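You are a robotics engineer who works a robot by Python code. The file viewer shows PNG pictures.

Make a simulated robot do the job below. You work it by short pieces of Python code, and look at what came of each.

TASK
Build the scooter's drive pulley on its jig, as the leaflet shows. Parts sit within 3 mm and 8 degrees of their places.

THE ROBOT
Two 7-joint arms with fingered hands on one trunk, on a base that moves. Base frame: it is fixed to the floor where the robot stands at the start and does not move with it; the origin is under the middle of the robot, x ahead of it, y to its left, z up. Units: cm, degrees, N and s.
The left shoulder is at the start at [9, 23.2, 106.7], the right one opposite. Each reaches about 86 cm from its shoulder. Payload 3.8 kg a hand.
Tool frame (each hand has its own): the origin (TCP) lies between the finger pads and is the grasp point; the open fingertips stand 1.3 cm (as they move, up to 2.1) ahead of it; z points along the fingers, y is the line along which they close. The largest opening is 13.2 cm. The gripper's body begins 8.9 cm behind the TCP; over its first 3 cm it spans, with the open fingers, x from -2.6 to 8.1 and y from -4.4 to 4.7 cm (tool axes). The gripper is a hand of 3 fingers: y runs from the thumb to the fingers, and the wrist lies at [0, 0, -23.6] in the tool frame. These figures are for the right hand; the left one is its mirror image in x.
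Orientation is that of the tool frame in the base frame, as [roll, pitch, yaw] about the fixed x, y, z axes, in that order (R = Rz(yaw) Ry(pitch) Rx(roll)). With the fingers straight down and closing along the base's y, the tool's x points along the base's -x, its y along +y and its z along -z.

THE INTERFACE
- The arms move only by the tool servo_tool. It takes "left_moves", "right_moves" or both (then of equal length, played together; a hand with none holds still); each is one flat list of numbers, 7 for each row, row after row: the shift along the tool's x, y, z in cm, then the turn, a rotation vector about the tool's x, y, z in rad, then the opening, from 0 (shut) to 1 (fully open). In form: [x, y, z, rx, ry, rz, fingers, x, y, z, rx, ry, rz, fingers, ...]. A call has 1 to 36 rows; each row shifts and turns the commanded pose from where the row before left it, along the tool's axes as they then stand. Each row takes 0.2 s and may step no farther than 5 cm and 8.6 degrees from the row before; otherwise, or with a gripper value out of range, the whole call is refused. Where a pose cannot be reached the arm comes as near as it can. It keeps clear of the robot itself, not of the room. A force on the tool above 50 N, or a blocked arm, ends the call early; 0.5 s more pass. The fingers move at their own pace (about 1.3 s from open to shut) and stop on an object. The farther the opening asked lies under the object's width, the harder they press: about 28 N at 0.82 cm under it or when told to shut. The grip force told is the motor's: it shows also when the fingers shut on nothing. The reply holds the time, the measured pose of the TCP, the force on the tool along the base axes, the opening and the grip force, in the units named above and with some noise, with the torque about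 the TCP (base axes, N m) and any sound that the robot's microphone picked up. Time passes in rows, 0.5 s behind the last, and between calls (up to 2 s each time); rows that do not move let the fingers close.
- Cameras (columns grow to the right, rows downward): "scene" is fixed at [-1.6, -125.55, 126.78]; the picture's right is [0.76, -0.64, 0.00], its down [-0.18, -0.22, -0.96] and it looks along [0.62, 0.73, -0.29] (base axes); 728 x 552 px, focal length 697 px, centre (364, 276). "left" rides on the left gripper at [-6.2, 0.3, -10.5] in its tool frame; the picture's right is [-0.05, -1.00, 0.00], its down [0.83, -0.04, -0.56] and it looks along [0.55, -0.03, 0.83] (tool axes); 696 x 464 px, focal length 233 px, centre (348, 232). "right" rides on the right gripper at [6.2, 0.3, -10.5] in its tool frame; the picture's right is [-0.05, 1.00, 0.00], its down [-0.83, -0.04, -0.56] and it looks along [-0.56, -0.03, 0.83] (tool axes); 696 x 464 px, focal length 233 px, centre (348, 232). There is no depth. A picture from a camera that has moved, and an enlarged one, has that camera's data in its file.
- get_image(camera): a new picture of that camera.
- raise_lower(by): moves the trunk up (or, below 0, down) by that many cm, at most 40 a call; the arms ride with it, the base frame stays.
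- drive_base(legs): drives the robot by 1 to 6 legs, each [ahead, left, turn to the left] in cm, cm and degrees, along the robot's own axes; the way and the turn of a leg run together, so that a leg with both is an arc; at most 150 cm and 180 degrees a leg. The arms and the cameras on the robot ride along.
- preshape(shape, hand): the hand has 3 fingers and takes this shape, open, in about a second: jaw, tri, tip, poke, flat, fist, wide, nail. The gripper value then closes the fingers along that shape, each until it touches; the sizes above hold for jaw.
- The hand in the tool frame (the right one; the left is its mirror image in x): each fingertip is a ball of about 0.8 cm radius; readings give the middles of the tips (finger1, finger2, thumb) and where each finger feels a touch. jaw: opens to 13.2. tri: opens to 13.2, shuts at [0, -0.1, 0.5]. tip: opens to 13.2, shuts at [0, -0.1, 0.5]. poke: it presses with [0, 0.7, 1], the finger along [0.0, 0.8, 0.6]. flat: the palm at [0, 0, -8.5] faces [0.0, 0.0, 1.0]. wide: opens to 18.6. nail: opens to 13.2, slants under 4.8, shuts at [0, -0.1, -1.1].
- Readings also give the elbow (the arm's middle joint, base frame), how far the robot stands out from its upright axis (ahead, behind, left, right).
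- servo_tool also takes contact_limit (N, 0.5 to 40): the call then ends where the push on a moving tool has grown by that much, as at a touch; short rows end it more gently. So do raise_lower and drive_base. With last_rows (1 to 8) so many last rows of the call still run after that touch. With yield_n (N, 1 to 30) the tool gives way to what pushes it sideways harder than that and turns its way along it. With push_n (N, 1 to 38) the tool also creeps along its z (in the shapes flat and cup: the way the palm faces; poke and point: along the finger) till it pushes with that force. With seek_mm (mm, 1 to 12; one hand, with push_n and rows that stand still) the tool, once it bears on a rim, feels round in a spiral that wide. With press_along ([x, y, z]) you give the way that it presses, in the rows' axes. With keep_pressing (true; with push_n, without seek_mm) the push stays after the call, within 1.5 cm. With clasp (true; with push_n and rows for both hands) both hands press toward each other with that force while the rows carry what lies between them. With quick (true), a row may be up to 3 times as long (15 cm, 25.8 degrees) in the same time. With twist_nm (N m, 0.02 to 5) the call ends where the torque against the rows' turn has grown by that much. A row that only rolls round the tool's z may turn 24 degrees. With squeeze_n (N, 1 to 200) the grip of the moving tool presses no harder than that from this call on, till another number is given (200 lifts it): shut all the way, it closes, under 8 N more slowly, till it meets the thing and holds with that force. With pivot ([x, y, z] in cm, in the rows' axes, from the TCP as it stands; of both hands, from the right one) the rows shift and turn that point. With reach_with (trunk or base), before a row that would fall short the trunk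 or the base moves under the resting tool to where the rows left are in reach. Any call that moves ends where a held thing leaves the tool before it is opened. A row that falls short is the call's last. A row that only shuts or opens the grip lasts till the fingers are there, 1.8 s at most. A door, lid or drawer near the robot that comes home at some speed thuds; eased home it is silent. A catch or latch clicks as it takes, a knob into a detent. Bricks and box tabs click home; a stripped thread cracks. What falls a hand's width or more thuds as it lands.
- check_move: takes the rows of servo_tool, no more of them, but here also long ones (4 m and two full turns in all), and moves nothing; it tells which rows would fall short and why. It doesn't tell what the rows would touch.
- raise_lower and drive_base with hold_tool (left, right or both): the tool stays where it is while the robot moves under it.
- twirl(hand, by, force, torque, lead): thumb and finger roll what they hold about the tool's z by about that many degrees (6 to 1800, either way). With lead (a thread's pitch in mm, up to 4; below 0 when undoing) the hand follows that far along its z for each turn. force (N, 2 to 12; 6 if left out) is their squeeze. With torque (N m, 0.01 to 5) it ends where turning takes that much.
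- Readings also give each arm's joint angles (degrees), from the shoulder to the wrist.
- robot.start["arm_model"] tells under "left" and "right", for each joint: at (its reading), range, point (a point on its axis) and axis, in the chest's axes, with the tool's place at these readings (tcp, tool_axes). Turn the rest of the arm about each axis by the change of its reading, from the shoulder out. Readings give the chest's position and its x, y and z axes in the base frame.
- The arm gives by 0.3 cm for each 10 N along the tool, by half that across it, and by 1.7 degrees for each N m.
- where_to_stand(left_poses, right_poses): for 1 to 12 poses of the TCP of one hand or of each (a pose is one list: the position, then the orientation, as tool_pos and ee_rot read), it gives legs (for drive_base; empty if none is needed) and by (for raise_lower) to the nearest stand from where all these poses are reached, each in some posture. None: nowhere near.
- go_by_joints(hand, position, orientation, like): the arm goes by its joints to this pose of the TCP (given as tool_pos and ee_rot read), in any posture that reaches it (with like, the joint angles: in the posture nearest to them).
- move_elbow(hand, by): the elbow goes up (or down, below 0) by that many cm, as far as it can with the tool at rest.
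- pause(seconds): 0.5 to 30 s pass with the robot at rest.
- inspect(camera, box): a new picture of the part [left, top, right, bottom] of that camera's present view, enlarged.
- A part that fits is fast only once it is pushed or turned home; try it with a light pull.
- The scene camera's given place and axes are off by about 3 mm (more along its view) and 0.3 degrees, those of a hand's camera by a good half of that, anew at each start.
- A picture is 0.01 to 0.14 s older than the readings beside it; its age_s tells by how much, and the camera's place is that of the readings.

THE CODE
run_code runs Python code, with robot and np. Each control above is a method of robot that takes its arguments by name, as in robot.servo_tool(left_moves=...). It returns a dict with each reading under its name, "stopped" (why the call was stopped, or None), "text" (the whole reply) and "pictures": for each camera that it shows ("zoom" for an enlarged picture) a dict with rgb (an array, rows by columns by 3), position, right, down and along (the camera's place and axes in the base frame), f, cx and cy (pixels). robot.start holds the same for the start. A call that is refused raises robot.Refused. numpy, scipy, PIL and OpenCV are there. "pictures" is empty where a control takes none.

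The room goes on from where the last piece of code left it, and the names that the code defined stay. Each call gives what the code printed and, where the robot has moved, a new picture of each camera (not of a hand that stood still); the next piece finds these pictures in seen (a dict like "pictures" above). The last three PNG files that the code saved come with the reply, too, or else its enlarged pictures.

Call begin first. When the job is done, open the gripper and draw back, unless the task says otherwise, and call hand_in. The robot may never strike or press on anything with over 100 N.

Request:
begin()

```text
The code runs in /workdir/runs/start0.
time: 0.0
left_tool_pos: [36.96, -4.12, 115.98]
left_ee_rot: [-179.9, 0.0, -179.9]
left_contact_force: [0.0, 0.5, 0.6]
left_moment: [-0.01, 0.03, -0.01]
left_width: 13.21
left_finger_force: 0.1
left_shape: jaw
left_fingertips: [[-1.17, 7.45, 0.51], [1.19, 7.35, 0.52], [0.04, -7.45, 0.37]]
left_joint angles: [152.0, 35.9, -61.2, 80.7, -56.3, 114.2, 1.3]
left_elbow: [35.23, 22.3, 125.8]
right_tool_pos: [30.35, -31.85, 113.29]
right_ee_rot: [-179.9, 0.0, 179.8]
right_contact_force: [0.0, 0.0, 0.2]
right_moment: [-0.01, 0.0, 0.0]
right_width: 13.18
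right_finger_force: 0.0
right_shape: jaw
right_fingertips: [[1.23, 7.44, 0.49], [-1.24, 7.4, 0.52], [-0.01, -7.41, 0.38]]
right_joint angles: [42.9, 124.2, 32.5, 109.1, -39.8, 114.6, 139.1]
right_elbow: [11.88, -50.37, 122.14]
trunk travel left (down, up): [-35.0, 13.2]
robot x, y, heading: [-0.13, -0.13, 0.1]
stands out: [45.7, 28.0, 30.1, 58.0]
chest position: [4.64, -0.0, 104.98]
chest axes: [[0.874, 0.0, -0.4859], [0.0, 1.0, 0.0], [0.4859, 0.0, 0.874]]
at 0 s; pictures: scene, right, left
```

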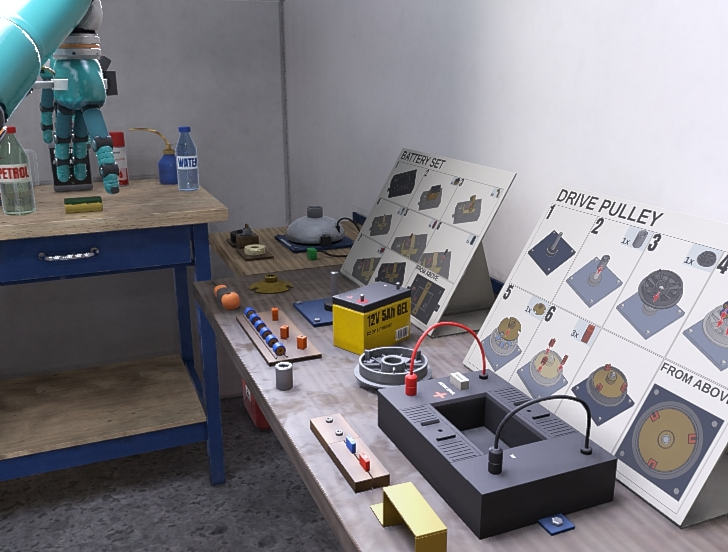

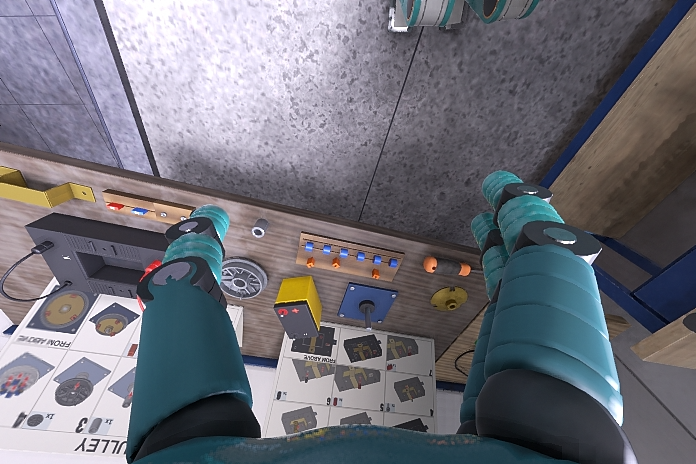

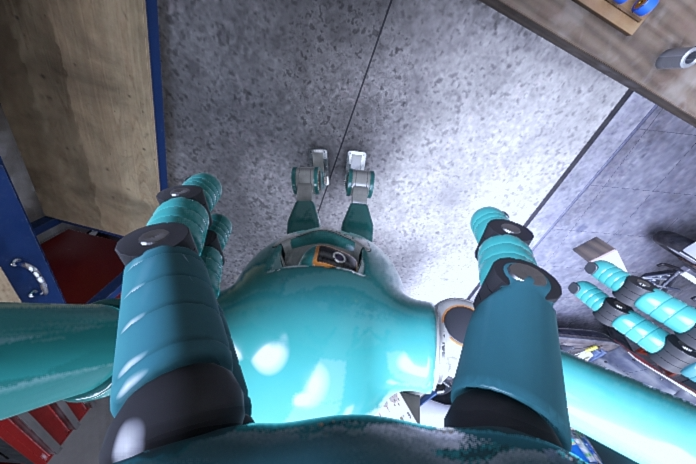

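```python
from PIL import Image
import cv2
print(robot.start.keys())
for k,v in robot.start['pictures'].items():
    print(k,{a:(np.round(b,3).tolist() if a!='rgb' else b.shape) for a,b in v.items()})
print(robot.start['arm_model'])
r=robot.inspect(camera='scene',box=[460,180,728,380])
Image.fromarray(r['pictures']['zoom']['rgb']).save('a.png')
r=robot.inspect(camera='scene',box=[460,330,728,530])
Image.fromarray(r['pictures']['zoom']['rgb']).save('b.png')
r=robot.inspect(camera='scene',box=[200,250,440,420])
Image.fromarray(r['pictures']['zoom']['rgb']).save('c.png')
```

```text
dict_keys(['stopped', 'text', 'time', 'left_tool_pos', 'left_ee_rot', 'left_contact_force', 'left_moment', 'left_width', 'left_finger_force', 'left_shape', 'left_fingertips', 'left_joint angles', 'left_elbow', 'right_tool_pos', 'right_ee_rot', 'right_contact_force', 'right_moment', 'right_width', 'right_finger_force', 'right_shape', 'right_fingertips', 'right_joint angles', 'right_elbow', 'trunk travel left (down, up)', 'robot x, y, heading', 'stands out', 'chest position', 'chest axes', 'pictures', 'arm_model'])
scene {'position': [-1.6, -125.55, 126.78], 'right': [0.765, -0.644, 0.0], 'down': [-0.185, -0.219, -0.958], 'along': [0.617, 0.733, -0.287], 'f': 697.3, 'cx': 364.0, 'cy': 276.0, 'age_s': 0.081, 'rgb': (552, 728, 3)}
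right {'position': [24.26, -31.52, 123.82], 'right': [0.053, 0.999, -0.001], 'down': [0.831, -0.044, 0.555], 'along': [0.554, -0.03, -0.832], 'f': 233.3, 'cx': 348.0, 'cy': 232.0, 'age_s': 0.077, 'rgb': (464, 696, 3)}
left {'position': [43.08, -3.77, 126.4], 'right': [0.052, -0.999, 0.0], 'down': [-0.831, -0.044, 0.555], 'along': [-0.554, -0.029, -0.832], 'f': 233.3, 'cx': 348.0, 'cy': 232.0, 'age_s': 0.088, 'rgb': (464, 696, 3)}
{'left': {'at': [152.04, 35.94, -61.22, 80.71, -56.3, 114.24, 1.33], 'range': [[-66.0, 170.0], [-23.0, 147.0], [-147.0, 147.0], [2.0, 144.0], [-164.0, 164.0], [-115.0, 115.0], [-172.0, 172.0]], 'point': [[2.0, 17.39, 0.0], [2.96, 23.16, 3.67], [7.25, 23.73, 12.32], [16.4, 22.33, 33.11], [15.77, 14.27, 38.95], [11.36, -4.17, 46.03], [14.04, -4.18, 41.22]], 'axis': [[0.0, -0.9553, -0.2955], [-0.8833, -0.1386, 0.4479], [-0.444, -0.0599, -0.894], [0.8467, -0.3545, -0.3968], [0.2176, 0.9113, -0.3497], [0.8737, -0.0222, 0.486], [-0.4861, 0.0008, 0.8739]], 'slides': [False, False, False, False, False, False, False], 'tcp': [22.85, -4.19, 25.37], 'tool_axes': [[-0.8739, -0.0011, -0.4861], [-0.0006, 1.0, -0.0013], [0.4861, -0.0008, -0.8739]]}, 'right': {'at': [42.94, 124.24, 32.51, 109.14, -39.8, 114.62, 139.11], 'range': [[-66.0, 170.0], [-23.0, 147.0], [-147.0, 147.0], [2.0, 144.0], [-164.0, 164.0], [-115.0, 115.0], [-172.0, 172.0]], 'point': [[2.0, -17.39, 0.0], [3.39, -24.13, 0.52], [1.46, -32.35, 5.24], [-2.26, -50.26, 18.79], [0.47, -45.68, 27.22], [6.91, -31.79, 40.45], [9.59, -31.79, 35.65]], 'axis': [[0.0, -0.9553, 0.2955], [-0.7321, -0.2013, -0.6508], [-0.1997, -0.8499, 0.4876], [-0.9427, 0.3025, 0.1411], [0.3181, 0.6863, 0.6541], [-0.6596, 0.6558, -0.3673], [0.4866, 0.0001, -0.8736]], 'slides': [False, False, False, False, False, False, False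], 'tcp': [18.41, -31.79, 19.81], 'tool_axes': [[-0.8736, 0.0015, -0.4866], [0.0013, 1.0, 0.0008], [0.4866, 0.0001, -0.8736]]}}
at 0 s; pictures: a.png, b.png, c.png
```

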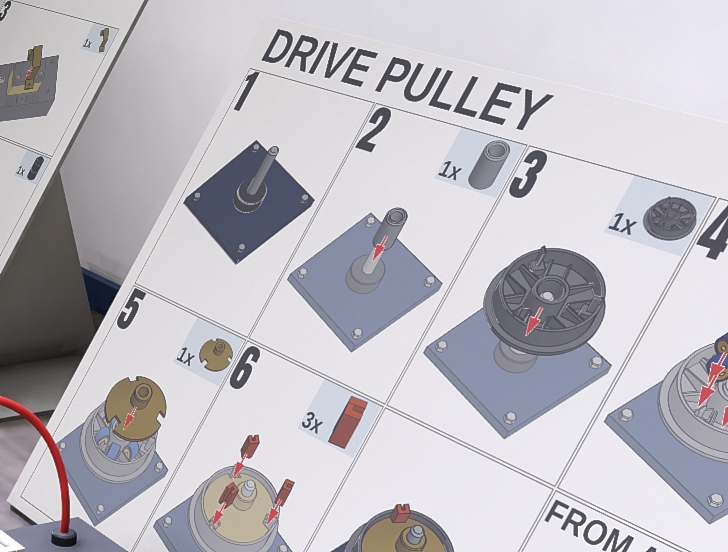

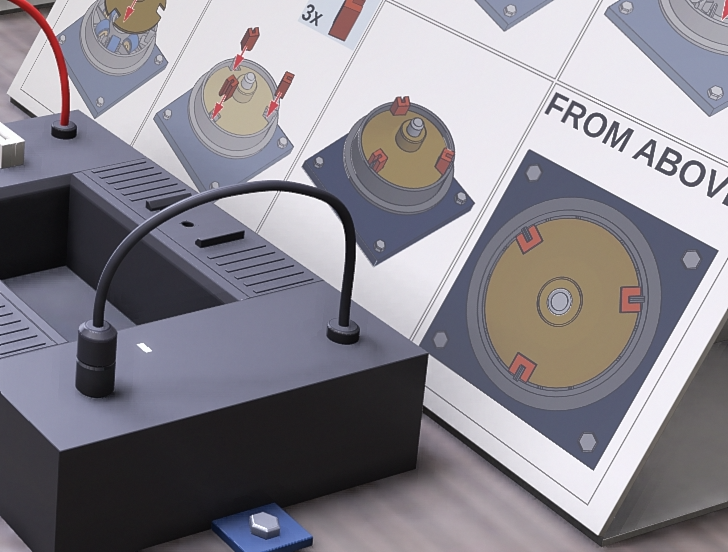

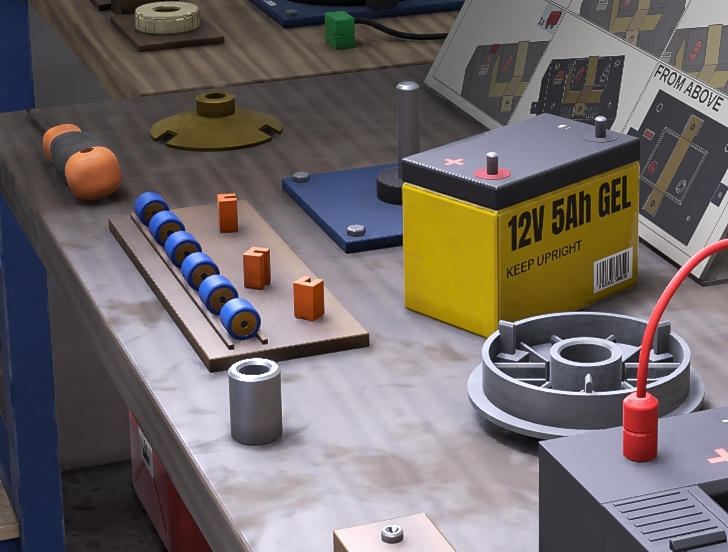

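```python
def zoom(cam,box,name,rot=0):
    r=robot.inspect(camera=cam,box=[int(b) for b in box])
    p=r['pictures']['zoom']
    im=Image.fromarray(p['rgb'])
    if rot: im=im.rotate(rot,expand=True)
    im.save(name)
    return p
p=zoom('right',[200,200,500,400],'a.png',180)
p=zoom('right',[0,280,240,464],'b.png',180)
p=zoom('scene',[640,240,728,370],'c.png')
print({a:b for a,b in p.items() if a!='rgb'})
```

```text
{'position': array([  -1.6 , -125.55,  126.78]), 'right': array([ 0.7648, -0.6443,  0.    ]), 'down': array([-0.1848, -0.2194, -0.958 ]), 'along': array([ 0.6172,  0.7326, -0.2868]), 'f': 2960.8, 'cx': -817.6, 'cy': 152.9, 'age_s': 0.081}
at 0 s; pictures: a.png, b.png, c.png
```

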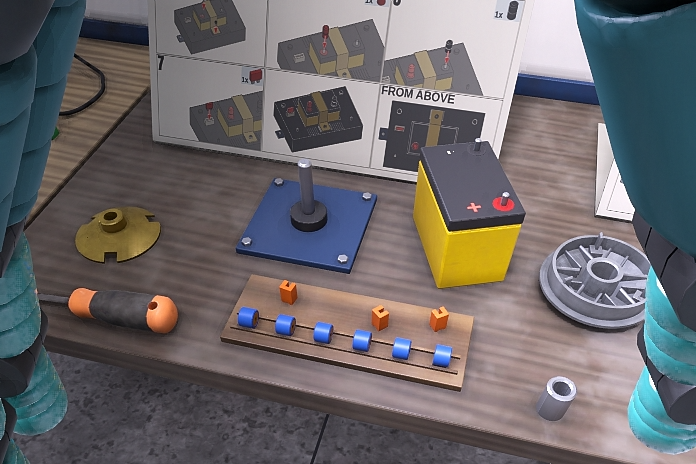

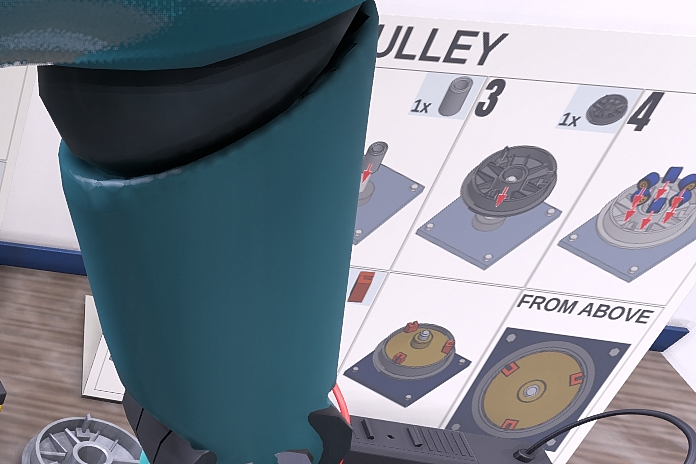

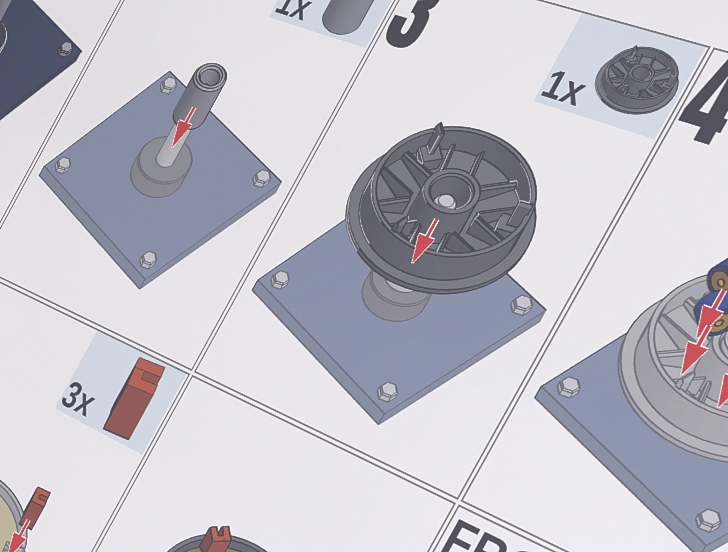

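```python
from scipy.spatial.transform import Rotation as Rot
def ray(p,u,v):
    d=np.array(p['along'])+np.array(p['right'])*(u-p['cx'])/p['f']+np.array(p['down'])*(v-p['cy'])/p['f']
    return np.array(p['position'],float),d/np.linalg.norm(d)
def tri(*rs):
    A=np.zeros((3,3));b=np.zeros(3)
    for o,d in rs:
        M=np.eye(3)-np.outer(d,d);A+=M;b+=M@o
    x=np.linalg.solve(A,b)
    return x,[round(float(np.linalg.norm((np.eye(3)-np.outer(d,d))@(x-o))),2) for o,d in rs]
def onz(p,u,v,z):
    o,d=ray(p,u,v);return o+d*(z-o[2])/d[2]
def proj(p,X):
    X=np.atleast_2d(X)-np.array(p['position'])
    z=X@np.array(p['along'])
    return np.c_[p['cx']+p['f']*(X@np.array(p['right']))/z,p['cy']+p['f']*(X@np.array(p['down']))/z]
ps=zoom('scene',[200,250,440,420],'a.png')
pr=zoom('right',[200,200,500,400],'b.png')
def R(u,v): return ray(pr,695-u,463-v)
np.set_printoptions(precision=2,suppress=True,linewidth=150)
for n,a,b in [('sleeve top',(254,369),(561,388)),('shaft top',(407,86),(305,162)),('plate top',(215,97),(113,215)),('hub top',(587,349),(603,270)),('slider1 top',(227,197),(288,285)),('slider2',(257,250),(380,311)),('slider3',(309,281),(440,311)),('roller1',(151,207),(247,316)),('roller6',(240,318),(442,355)),('boardc',(369,339),(474,316)),('boardc2',(210,362),(462,387)),('bolt',(356,230),(342,258)),('bolt2',(302,177),(247,241)),('batt+',(492,154),(506,195))]:
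    print(n,*tri(ray(ps,*a),R(*b)))
```

```text
sleeve top [ 47.71 -49.87  87.03] [0.2, 0.2]
shaft top [ 72.5  -29.48  91.5 ] [0.36, 0.36]
plate top [72.11 -8.89 86.21] [0.43, 0.43]
hub top [ 61.19 -57.7   86.81] [0.13, 0.13]
slider1 top [ 60.9  -27.44  86.47] [0.29, 0.29]
slider2 [ 57.26 -35.88  86.49] [0.22, 0.22]
slider3 [ 56.87 -41.32  86.51] [0.29, 0.29]
roller1 [ 58.16 -23.55  85.41] [0.29, 0.29]
roller6 [ 52.73 -41.06  85.43] [0.24, 0.24]
boardc [ 57.95 -45.06  84.26] [0.36, 0.36]
boardc2 [ 49.94 -42.57  84.32] [0.26, 0.26]
bolt [ 66.16 -32.76  84.72] [0.31, 0.31]
bolt2 [ 69.32 -22.85  84.66] [0.31, 0.31]
batt+ [ 64.11 -47.3   93.37] [0.23, 0.23]
at 0 s; pictures: a.png, b.png
```

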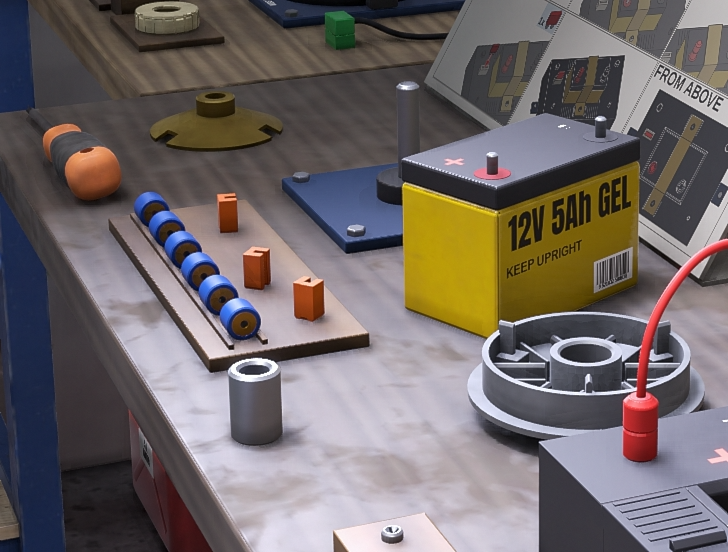

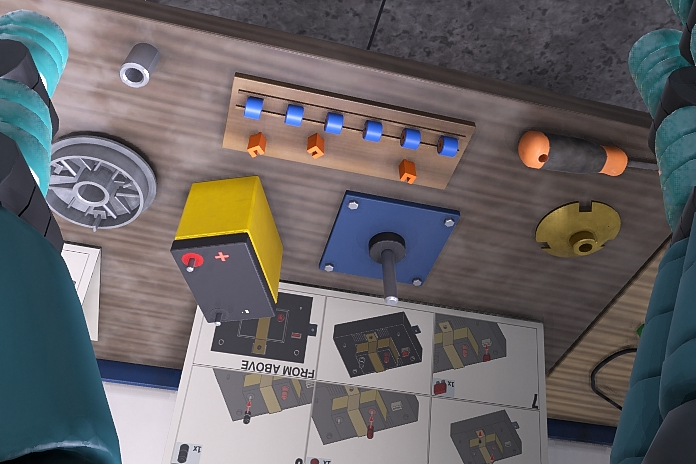

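```python
s0=robot.start['pictures']
e1=onz(pr,200,38,83.3);e2=onz(pr,600,102,83.3);print(e1,e2,np.degrees(np.arctan2(*(e2-e1)[[1,0]])))
print('feet',onz(s0['left'],356,152,5),onz(s0['left'],320,150,5))
def pose(p,yaw): return list(p)+[180,0,yaw]
Y=180-17
rp=[pose([47.7,-49.9,86],Y),pose([72.5,-29.5,88],Y),pose([72.5,-29.5,100],Y),pose([61.2,-57.7,86],Y),pose([58,-23.5,85.5],Y),pose([72.5,-29.5,90],Y+60),pose([72.5,-29.5,90],Y-60)]
lp=[pose([72.1,-8.9,86],Y),pose([72.5,-29.5,98],Y)]
r=robot.where_to_stand(right_poses=rp,left_poses=lp);print(r['text'])
r=robot.where_to_stand(right_poses=rp);print(r['text'])
Image.fromarray(s0['left']['rgb']).save('l0.png')
p=zoom('left',[230,110,440,290],'a.png')
p=zoom('scene',[150,280,450,552],'b.png')
```

```text
[ 46.85 -45.13  83.3 ] [55.62 -9.29 83.3 ] 76.24843510427553
feet [11.29 -9.53  5.  ] [11.33  8.76  5.  ]
legs: [[30.0, -15.0, 0.0], [0.0, 0.0, -15.0]]
by: 10.0
legs: [[22.5, 0.0, 0.0]]
by: 0.0
at 0 s; pictures: scene, l0.png, a.png, b.png
```

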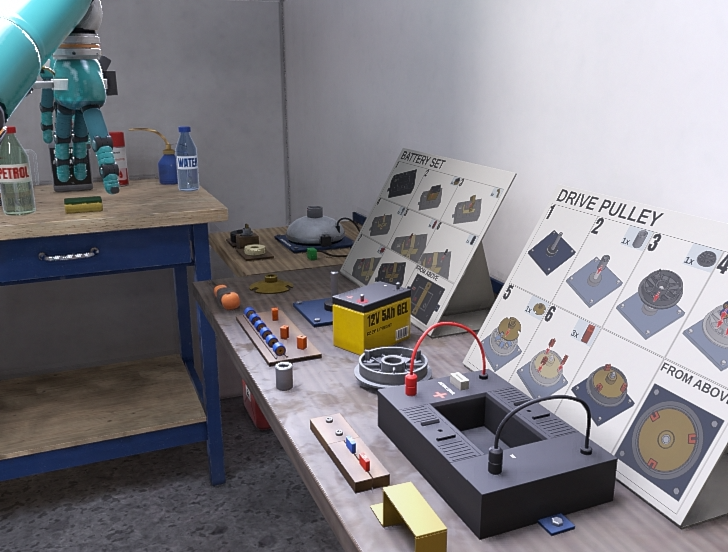

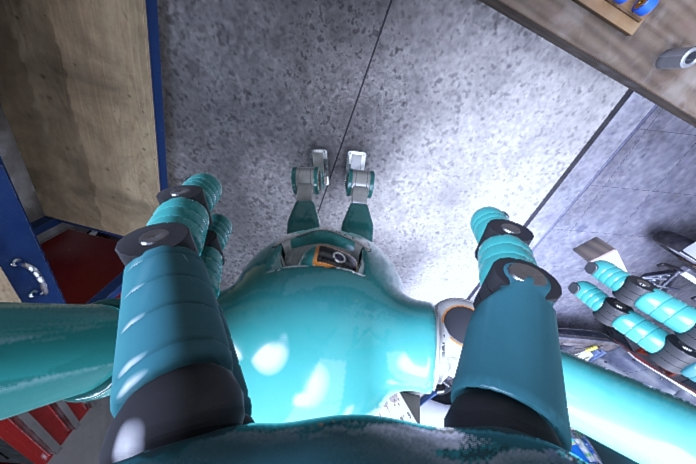

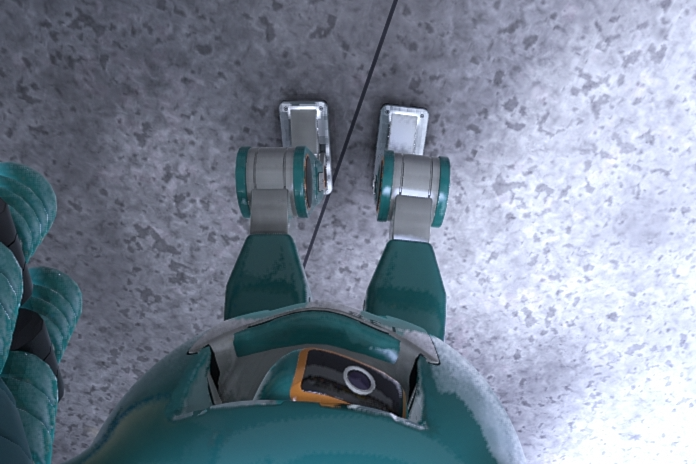

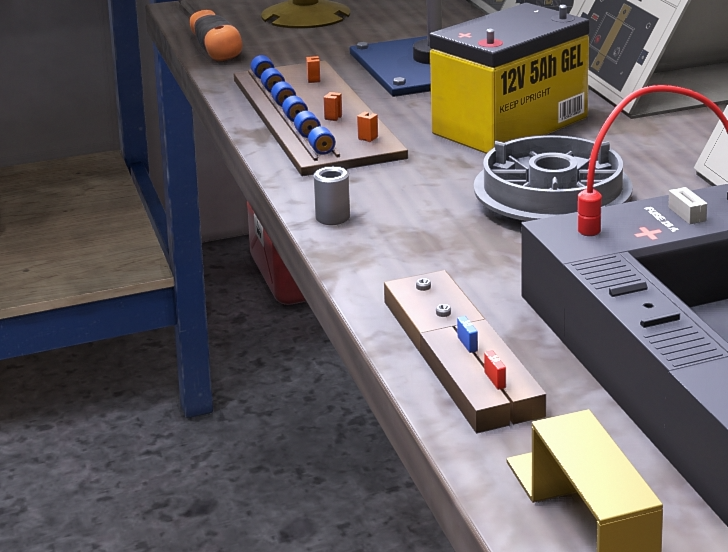

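```python
r=robot.drive_base(legs=[[26,-17,0],[0,0,-15]])
print(r['text'])
```

```text
time: 3.1
left_tool_pos: [60.61, -30.62, 115.99]
left_ee_rot: [-179.9, 0.0, 164.7]
left_contact_force: [0.0, 0.1, 0.7]
left_moment: [0.02, 0.0, 0.02]
left_width: 13.21
left_finger_force: 0.0
left_shape: jaw
left_fingertips: [[-1.17, 7.45, 0.51], [1.19, 7.35, 0.52], [0.04, -7.45, 0.37]]
left_joint angles: [152.1, 35.9, -61.2, 80.7, -56.3, 114.3, 1.3]
left_elbow: [65.8, -4.62, 125.86]
right_tool_pos: [46.9, -55.32, 113.17]
right_ee_rot: [180.0, 0.2, 164.5]
right_contact_force: [0.6, 0.8, -0.1]
right_moment: [-0.01, 0.03, -0.01]
right_width: 13.18
right_finger_force: 0.0
right_shape: jaw
right_fingertips: [[1.23, 7.44, 0.49], [-1.24, 7.4, 0.52], [-0.01, -7.41, 0.38]]
right_joint angles: [43.0, 124.2, 32.5, 109.2, -39.8, 114.6, 139.1]
right_elbow: [24.0, -68.06, 122.39]
trunk travel left (down, up): [-35.0, 13.2]
robot x, y, heading: [25.83, -16.54, -15.3]
stands out: [45.7, 28.0, 30.1, 58.0]
chest position: [30.54, -17.88, 104.89]
chest axes: [[0.8425, -0.2321, -0.4861], [0.2655, 0.9641, -0.0003], [0.4687, -0.1288, 0.8739]]
at 3 s; pictures: scene, right, left
```

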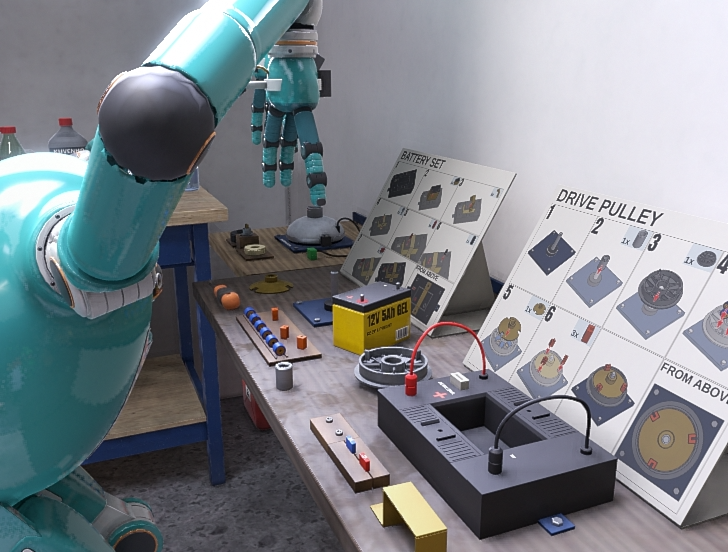

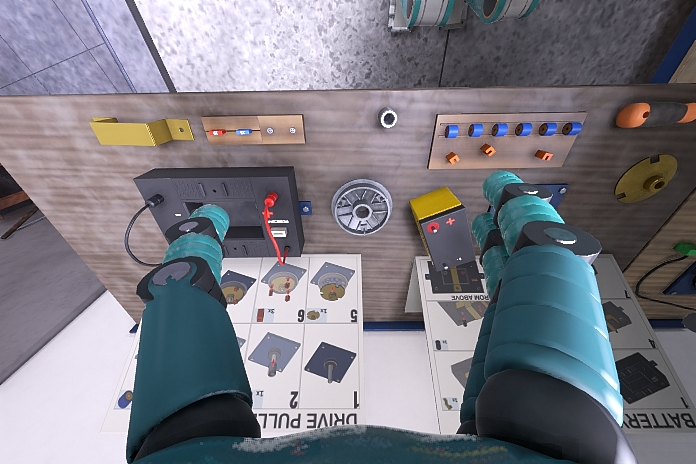

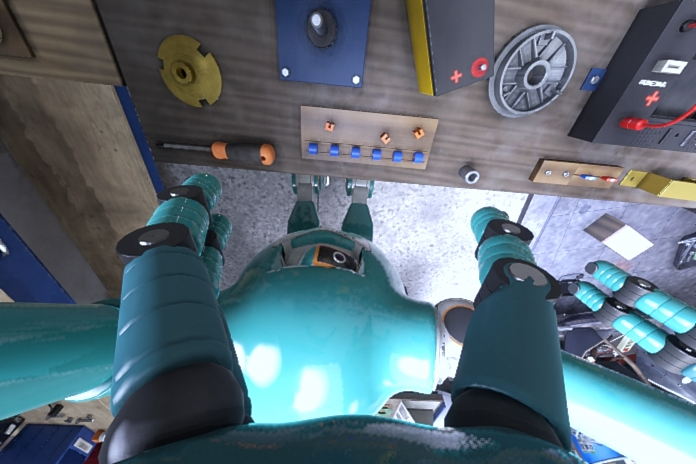

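```python
import pickle,copy
S={}
def upd(r):
    for k,v in r.items():
        if k not in('pictures','text'): S[k]=v
    S['last']=r
    return r
upd(r)
G={'left':1.0,'right':1.0}
def cur(h): return np.array(S[h+'_tool_pos'],float),Rot.from_euler('xyz',S[h+'_ee_rot'],degrees=True)
def down(yaw,tx=0,ty=0):
    # fingers down, yaw as ee_rot reads; then tilts about tool x, tool y
    return Rot.from_euler('xyz',[180,0,yaw],degrees=True)*Rot.from_euler('xy',[tx,ty],degrees=True)
def mkrows(p0,R0,p1,R1,g,step=3.0,astep=7.0,n=None):
    p1=np.array(p1,float)
    rv=(R0.inv()*R1).as_rotvec()
    if n is None: n=max(1,int(np.ceil(max(np.linalg.norm(p1-p0)/step,np.degrees(np.linalg.norm(rv))/astep))))
    rows=[];Rc=R0
    for i in range(n):
        d=Rc.inv().apply((p1-p0)/n)
        rows.append(list(d)+list(rv/n)+[g]);Rc=Rc*Rot.from_rotvec(rv/n)
    return rows
def flat(rows): return [float(x) for r in rows for x in r]
def brief(h):
    return f"{h}: p={np.round(S[h+'_tool_pos'],2).tolist()} r={S[h+'_ee_rot']} F={S[h+'_contact_force']} M={S[h+'_moment']} w={S[h+'_width']} gf={S[h+'_finger_force']} stop={S['stopped']}"
def servo(h,rows,**kw):
    r=upd(robot.servo_tool(**{h+'_moves':flat(rows)},**kw));G[h]=rows[-1][6]
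    for l in r['text'].split('\n'):
        if any(w in l.lower() for w in('sound','short','heard','thud','click','left the','slip')): print('  !!',l)
    return r
def move(h,p=None,R=None,g=None,step=3.0,astep=7.0,hold=0,q=False,**kw):
    p0,R0=cur(h)
    if p is None:p=p0
    if R is None:R=R0
    if g is None:g=G[h]
    rows=mkrows(p0,R0,p,R,g,step,astep)+[[0]*6+[g]]*hold
    while rows:
        r=servo(h,rows[:36],**kw);rows=rows[36:]
        if r['stopped']:break
    if not q: print(brief(h))
    return r
def check(h,p,R):
    p0,R0=cur(h)
    rows=mkrows(p0,R0,p,R,G[h],5,8.5)
    if len(rows)>36: rows=mkrows(p0,R0,p,R,G[h],n=36)
    r=robot.check_move(**{h+'_moves':flat(rows)});return r['text']
p=zoom('right',[320,165,410,245],'a.png',180)
p=zoom('right',[420,95,600,185],'b.png',180)
p=zoom('right',[210,245,370,400],'c.png',180)
print(check('right',[60,-58,100],down(165)))
print(check('right',[72.5,-29.5,100],down(165)))
print(check('left',[65,5,105],down(165)))
```

```text
every row is in reach
right fingertips at the last pose, as now bent (base frame): [[60.7, -50.6, 99.6], [63.0, -51.2, 99.6], [58.0, -65.3, 99.7]]
right hand would fall short: row 5, 6, 7, 8 (row 5: joint 2 at its end (1 is at the shoulder); short by 2.7 cm and 0.0 degrees; another posture of the arm reaches the last pose; with reach_with the robot looks for a place from which the rows are in reach)
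right fingertips at the last pose, as now bent (base frame): [[73.2, -22.1, 99.6], [75.6, -22.7, 99.6], [70.5, -36.8, 99.7]]
every row is in reach
left fingertips at the last pose, as now bent (base frame): [[68.1, 11.9, 104.5], [65.7, 12.5, 104.5], [63.0, -2.2, 104.6]]
at 3 s; pictures: scene, a.png, b.png, c.png
```

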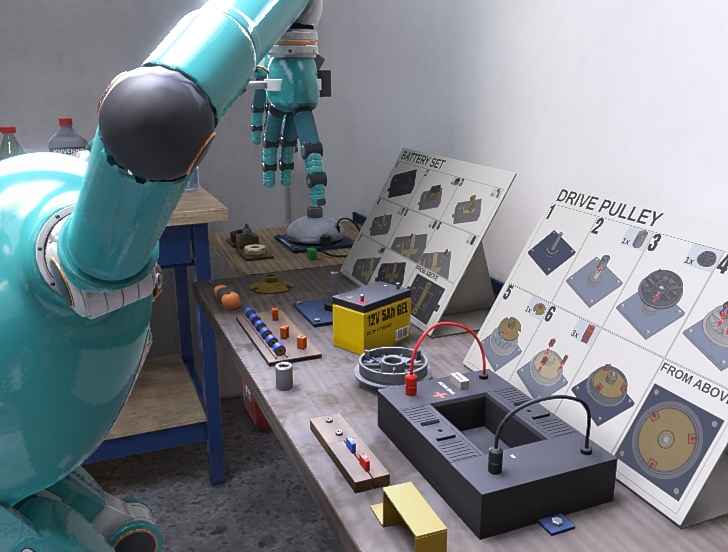

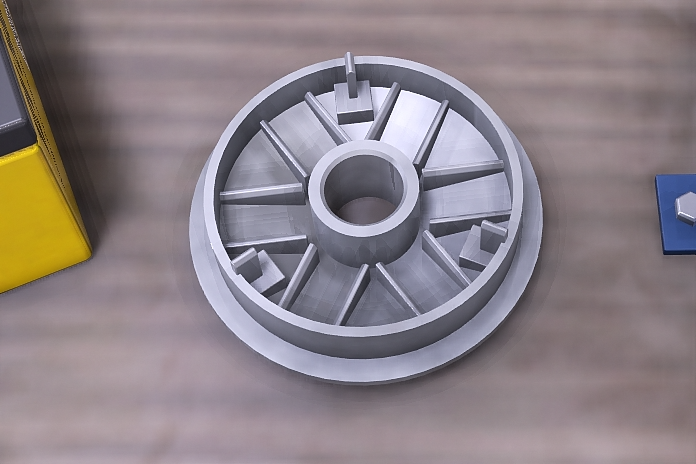

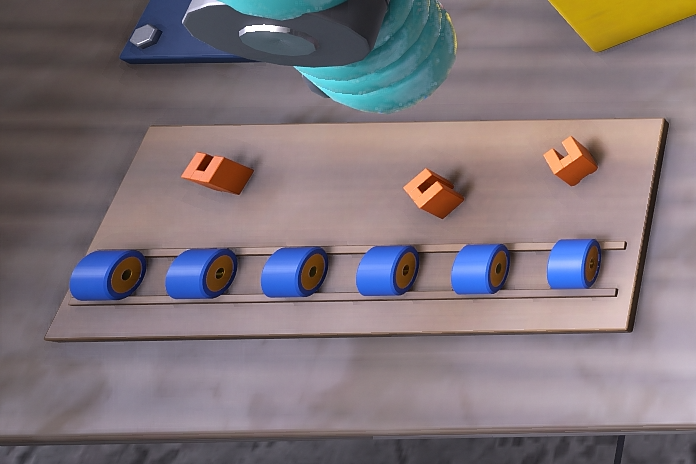

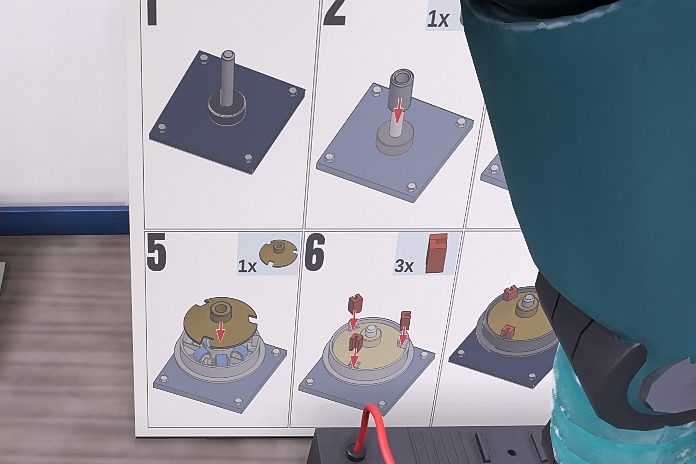

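```python
move('left',[62,0,110],down(165))
print(check('right',[43,-80,112],down(165)))
move('right',[43,-80,112],down(165))
print(S['right_joint angles'],S['left_joint angles'])
```

```text
left: p=[62.01, 0.08, 110.12] r=[-179.8, 0.0, 164.6] F=[-0.2, 0.2, -0.3] M=[-0.03, -0.02, -0.02] w=13.21 gf=0.1 stop=None
every row is in reach
right fingertips at the last pose, as now bent (base frame): [[43.8, -72.5, 111.5], [46.1, -73.1, 111.5], [41.1, -87.2, 111.6]]
right: p=[43.09, -79.93, 112.06] r=[180.0, -0.4, 165.1] F=[0.8, 0.1, -0.4] M=[-0.01, 0.0, 0.01] w=13.18 gf=0.1 stop=None
[66.0, 133.3, -25.7, 78.7, -56.4, 111.5, 80.7] [141.3, 94.4, -57.0, 123.4, -41.7, 115.2, -14.4]
at 8 s; pictures: scene, right, left
```

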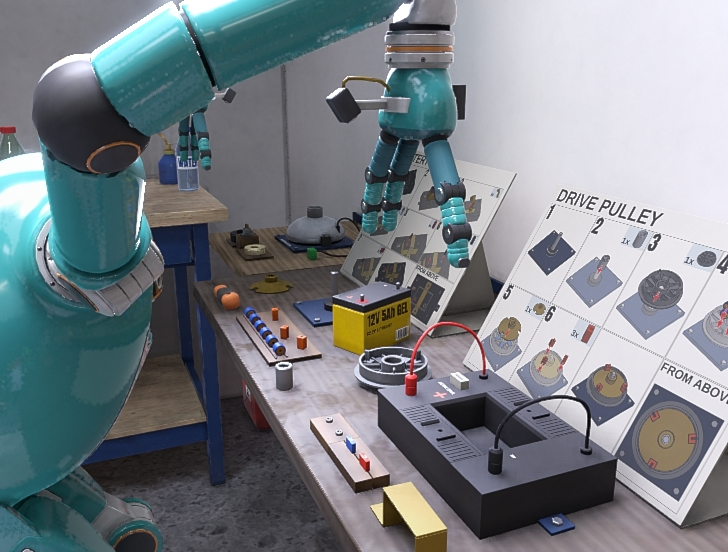

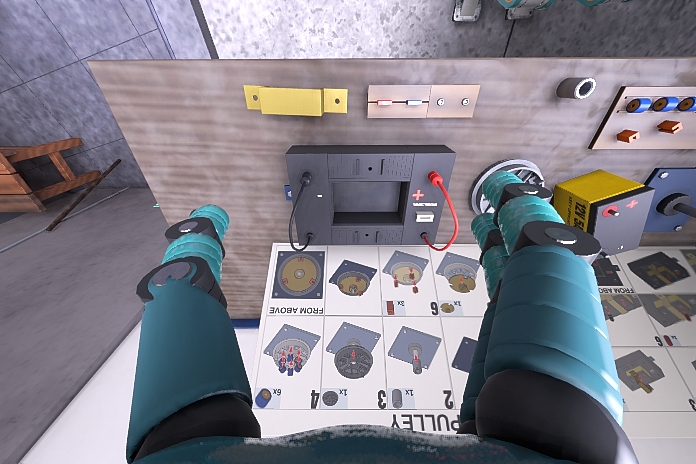

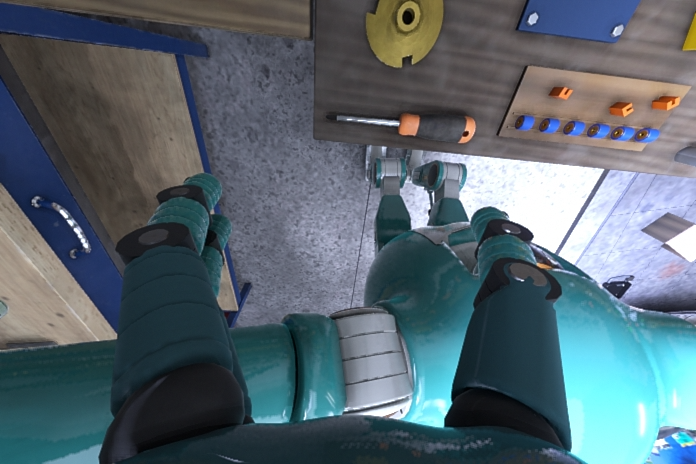

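```python
p=zoom('right',[245,312,395,412],'a.png',180)
p=zoom('right',[262,240,382,320],'b.png',180)
p=zoom('right',[372,240,492,320],'c.png',180)
```

```text
at 8 s; pictures: a.png, b.png, c.png
```

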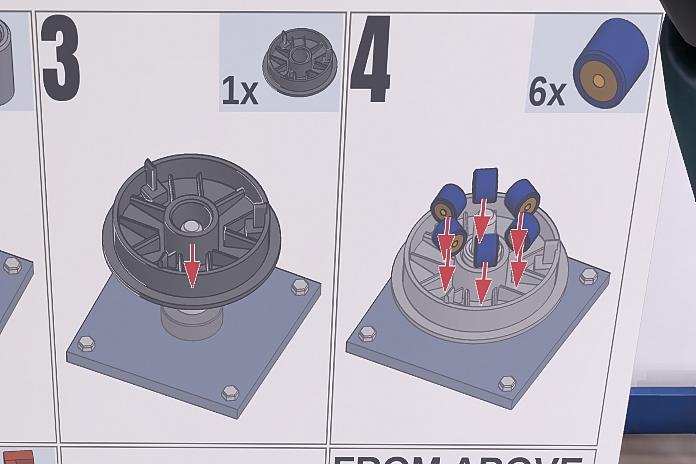

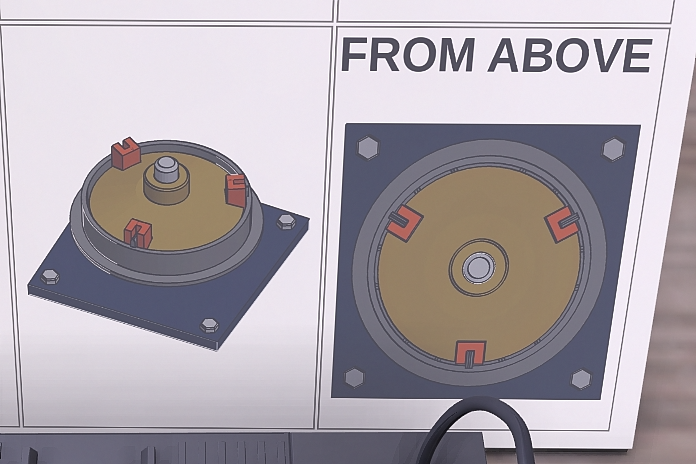

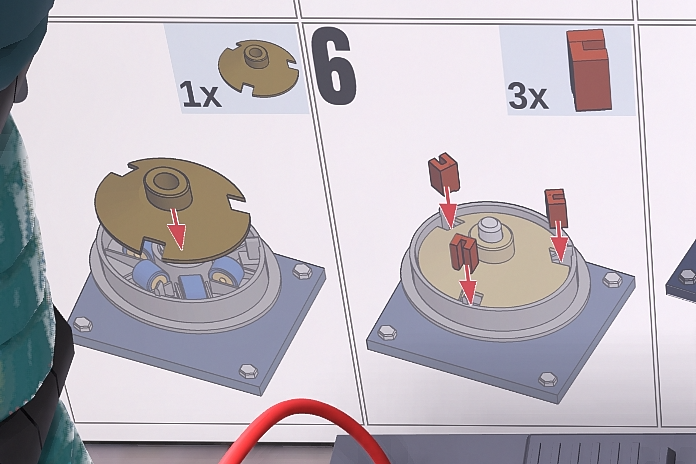

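```python
move('right',[50,-62,106],down(165))
r=upd(robot.raise_lower(by=10));print(r['text'])
r=upd(robot.preshape(shape='tip',hand='right'));print(r['right_fingertips'])
```

```text
right: p=[49.97, -61.88, 105.86] r=[-179.8, 0.5, 165.0] F=[0.7, 0.1, 0.0] M=[-0.01, 0.01, -0.03] w=13.18 gf=0.0 stop=None
time: 11.6
left_tool_pos: [61.99, -0.03, 119.81]
left_ee_rot: [-179.9, -0.1, 165.0]
left_contact_force: [-0.3, 0.4, 0.7]
left_moment: [-0.02, -0.01, 0.03]
left_width: 13.21
left_finger_force: 0.0
left_shape: jaw
left_fingertips: [[-1.17, 7.45, 0.51], [1.19, 7.35, 0.52], [0.04, -7.45, 0.37]]
left_joint angles: [113.9, 88.0, -47.7, 119.5, -48.5, 115.0, -18.3]
left_elbow: [58.33, 26.12, 129.29]
right_tool_pos: [50.15, -62.13, 115.78]
right_ee_rot: [-179.7, 0.2, 165.1]
right_contact_force: [0.0, 0.1, 0.3]
right_moment: [0.01, -0.02, 0.02]
right_width: 13.18
right_finger_force: 0.0
right_shape: jaw
right_fingertips: [[1.23, 7.44, 0.49], [-1.24, 7.4, 0.52], [-0.01, -7.41, 0.38]]
right_joint angles: [22.7, 142.5, -0.2, 106.2, -38.3, 83.5, 105.9]
right_elbow: [19.95, -60.6, 140.87]
trunk travel left (down, up): [-45.0, 3.2]
robot x, y, heading: [25.83, -16.54, -15.3]
stands out: [39.7, 28.0, 56.6, 51.4]
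chest position: [26.85, -16.97, 115.52]
chest axes: [[0.9301, -0.2565, -0.2629], [0.2658, 0.964, 0.0], [0.2535, -0.0699, 0.9648]]
[[1.23, 7.44, 0.49], [-1.24, 7.4, 0.52], [-0.01, -7.41, 0.38]]
at 13 s; pictures: scene, right, left
```

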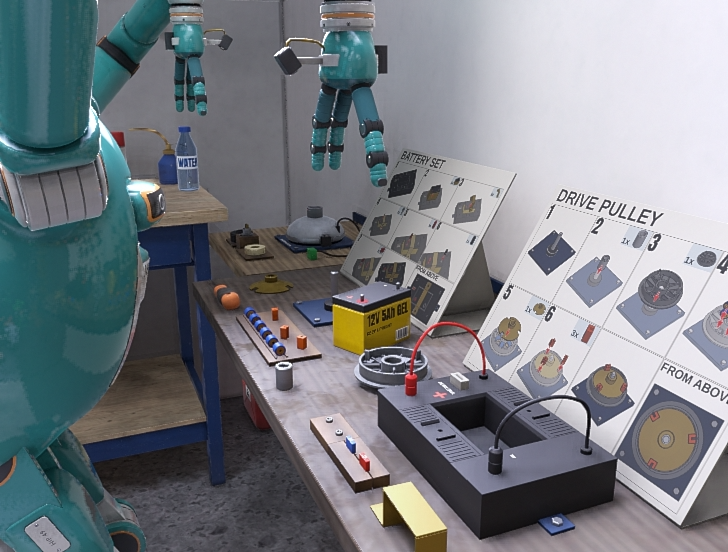

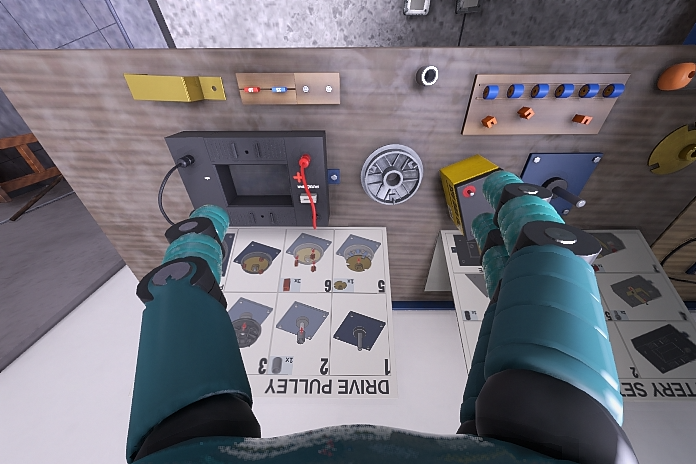

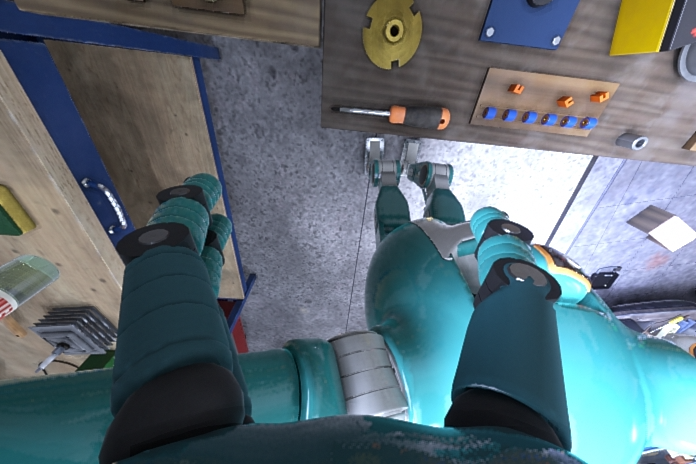

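```python
def grip(h,g,n=1,**kw):
    r=servo(h,[[0]*6+[g]]*n,**kw);return r
ims=[];ims2=[]
for sh in ['tip','tri','nail']:
    upd(robot.preshape(shape=sh,hand='right'))
    for g in [0.5,0.3,0.2,0.12,0.05]:
        r=grip('right',g,2)
        print(sh,g,r['right_width'],r['right_fingertips'],r['right_tool_pos'])
        if g==0.12:
            ims.append(robot.inspect(camera='scene',box=[250,40,450,200])['pictures']['zoom']['rgb'])
            ims2.append(robot.get_image(camera='right')['pictures']['right']['rgb'])
Image.fromarray(np.hstack([i[:,100:650] for i in ims])).save('a.png')
Image.fromarray(np.hstack([i[:,100:650] for i in ims2])).save('b.png')
print(r['text'])
```

```text
tip 0.5 6.52 [[1.19, 4.05, 0.51], [-1.14, 4.08, 0.46], [-0.03, -4.25, 0.43]] [50.0, -62.02, 115.87]
tip 0.3 3.89 [[1.22, 2.82, 0.49], [-1.16, 2.86, 0.51], [0.01, -2.8, 0.4]] [50.0, -62.02, 115.87]
tip 0.2 2.48 [[1.3, 2.04, 0.45], [-1.15, 2.0, 0.5], [0.0, -2.0, 0.27]] [50.0, -62.02, 115.87]
tip 0.12 1.56 [[1.16, 1.66, 0.52], [-1.24, 1.7, 0.44], [0.03, -1.65, 0.38]] [50.0, -62.02, 115.87]
tip 0.05 0.65 [[1.25, 0.53, 0.29], [-1.21, 0.54, 0.27], [0.0, -0.45, 0.06]] [50.0, -62.02, 115.87]
tri 0.5 6.59 [[1.18, 4.1, 0.43], [-1.18, 4.09, 0.48], [0.0, -4.15, 0.47]] [50.0, -62.02, 115.87]
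tri 0.3 3.87 [[1.21, 2.75, 0.47], [-1.21, 2.69, 0.53], [-0.01, -2.74, 0.39]] [50.0, -62.02, 115.87]
tri 0.2 2.49 [[1.24, 1.88, 0.5], [-1.19, 1.88, 0.49], [-0.01, -2.04, 0.27]] [50.0, -62.02, 115.87]
tri 0.12 1.42 [[1.18, 1.54, 0.47], [-1.19, 1.5, 0.5], [0.01, -1.59, 0.37]] [50.0, -62.02, 115.87]
tri 0.05 0.73 [[1.17, 0.93, 0.38], [-1.14, 0.85, 0.39], [0.0, -0.97, 0.29]] [50.0, -62.02, 115.87]
nail 0.5 6.6 [[1.15, 3.45, 0.15], [-1.16, 3.41, 0.06], [0.04, -3.33, -0.02]] [50.0, -62.02, 115.88]
nail 0.3 3.86 [[1.15, 2.77, -1.09], [-1.26, 2.68, -1.05], [0.04, -2.85, -1.15]] [50.0, -62.02, 115.87]
nail 0.2 2.54 [[1.14, 1.86, -1.11], [-1.24, 1.89, -1.06], [-0.02, -2.21, -1.22]] [50.0, -62.02, 115.87]
nail 0.12 1.62 [[1.15, 1.5, -1.08], [-1.24, 1.56, -1.14], [0.02, -1.65, -1.31]] [50.0, -62.02, 115.87]
nail 0.05 0.73 [[1.17, 1.1, -1.08], [-1.2, 1.04, -1.08], [-0.03, -1.28, -1.21]] [50.0, -62.02, 115.87]
time: 37.1
left_tool_pos: [61.99, 0.07, 120.03]
left_ee_rot: [-180.0, 0.2, 164.9]
left_contact_force: [-0.3, -0.3, -0.4]
left_mean force: [-0.06, 0.1, -0.04]
left_moment: [-0.03, -0.01, 0.02]
left_width: 13.21
left_finger_force: 0.1
left_shape: jaw
left_fingertips: [[-1.17, 7.45, 0.51], [1.19, 7.35, 0.52], [0.04, -7.45, 0.37]]
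left_joint angles: [114.1, 88.1, -47.6, 119.5, -48.4, 115.0, -18.2]
left_elbow: [58.33, 26.12, 129.29]
right_tool_pos: [50.0, -62.02, 115.87]
right_ee_rot: [-179.8, 0.4, 165.2]
right_contact_force: [0.5, -0.6, 0.1]
right_mean force: [-0.31, -0.12, 0.44]
right_moment: [0.02, 0.02, 0.01]
right_width: 0.73
right_finger_force: 0.0
right_shape: nail
right_fingertips: [[1.17, 1.1, -1.08], [-1.2, 1.04, -1.08], [-0.03, -1.28, -1.21]]
right_joint angles: [23.1, 142.5, -0.3, 106.2, -38.3, 83.5, 105.9]
right_elbow: [20.02, -60.76, 140.42]
right joints allow a turn about the tool's z of: [70.0, -290.0]
trunk travel left (down, up): [-45.0, 3.2]
robot x, y, heading: [25.83, -16.54, -15.3]
stands out: [39.5, 28.0, 56.6, 51.4]
chest position: [26.86, -16.94, 115.38]
chest axes: [[0.9303, -0.2565, -0.262], [0.2658, 0.964, 0.0], [0.2526, -0.0696, 0.9651]]
at 37 s; pictures: scene, right, a.png, b.png
```

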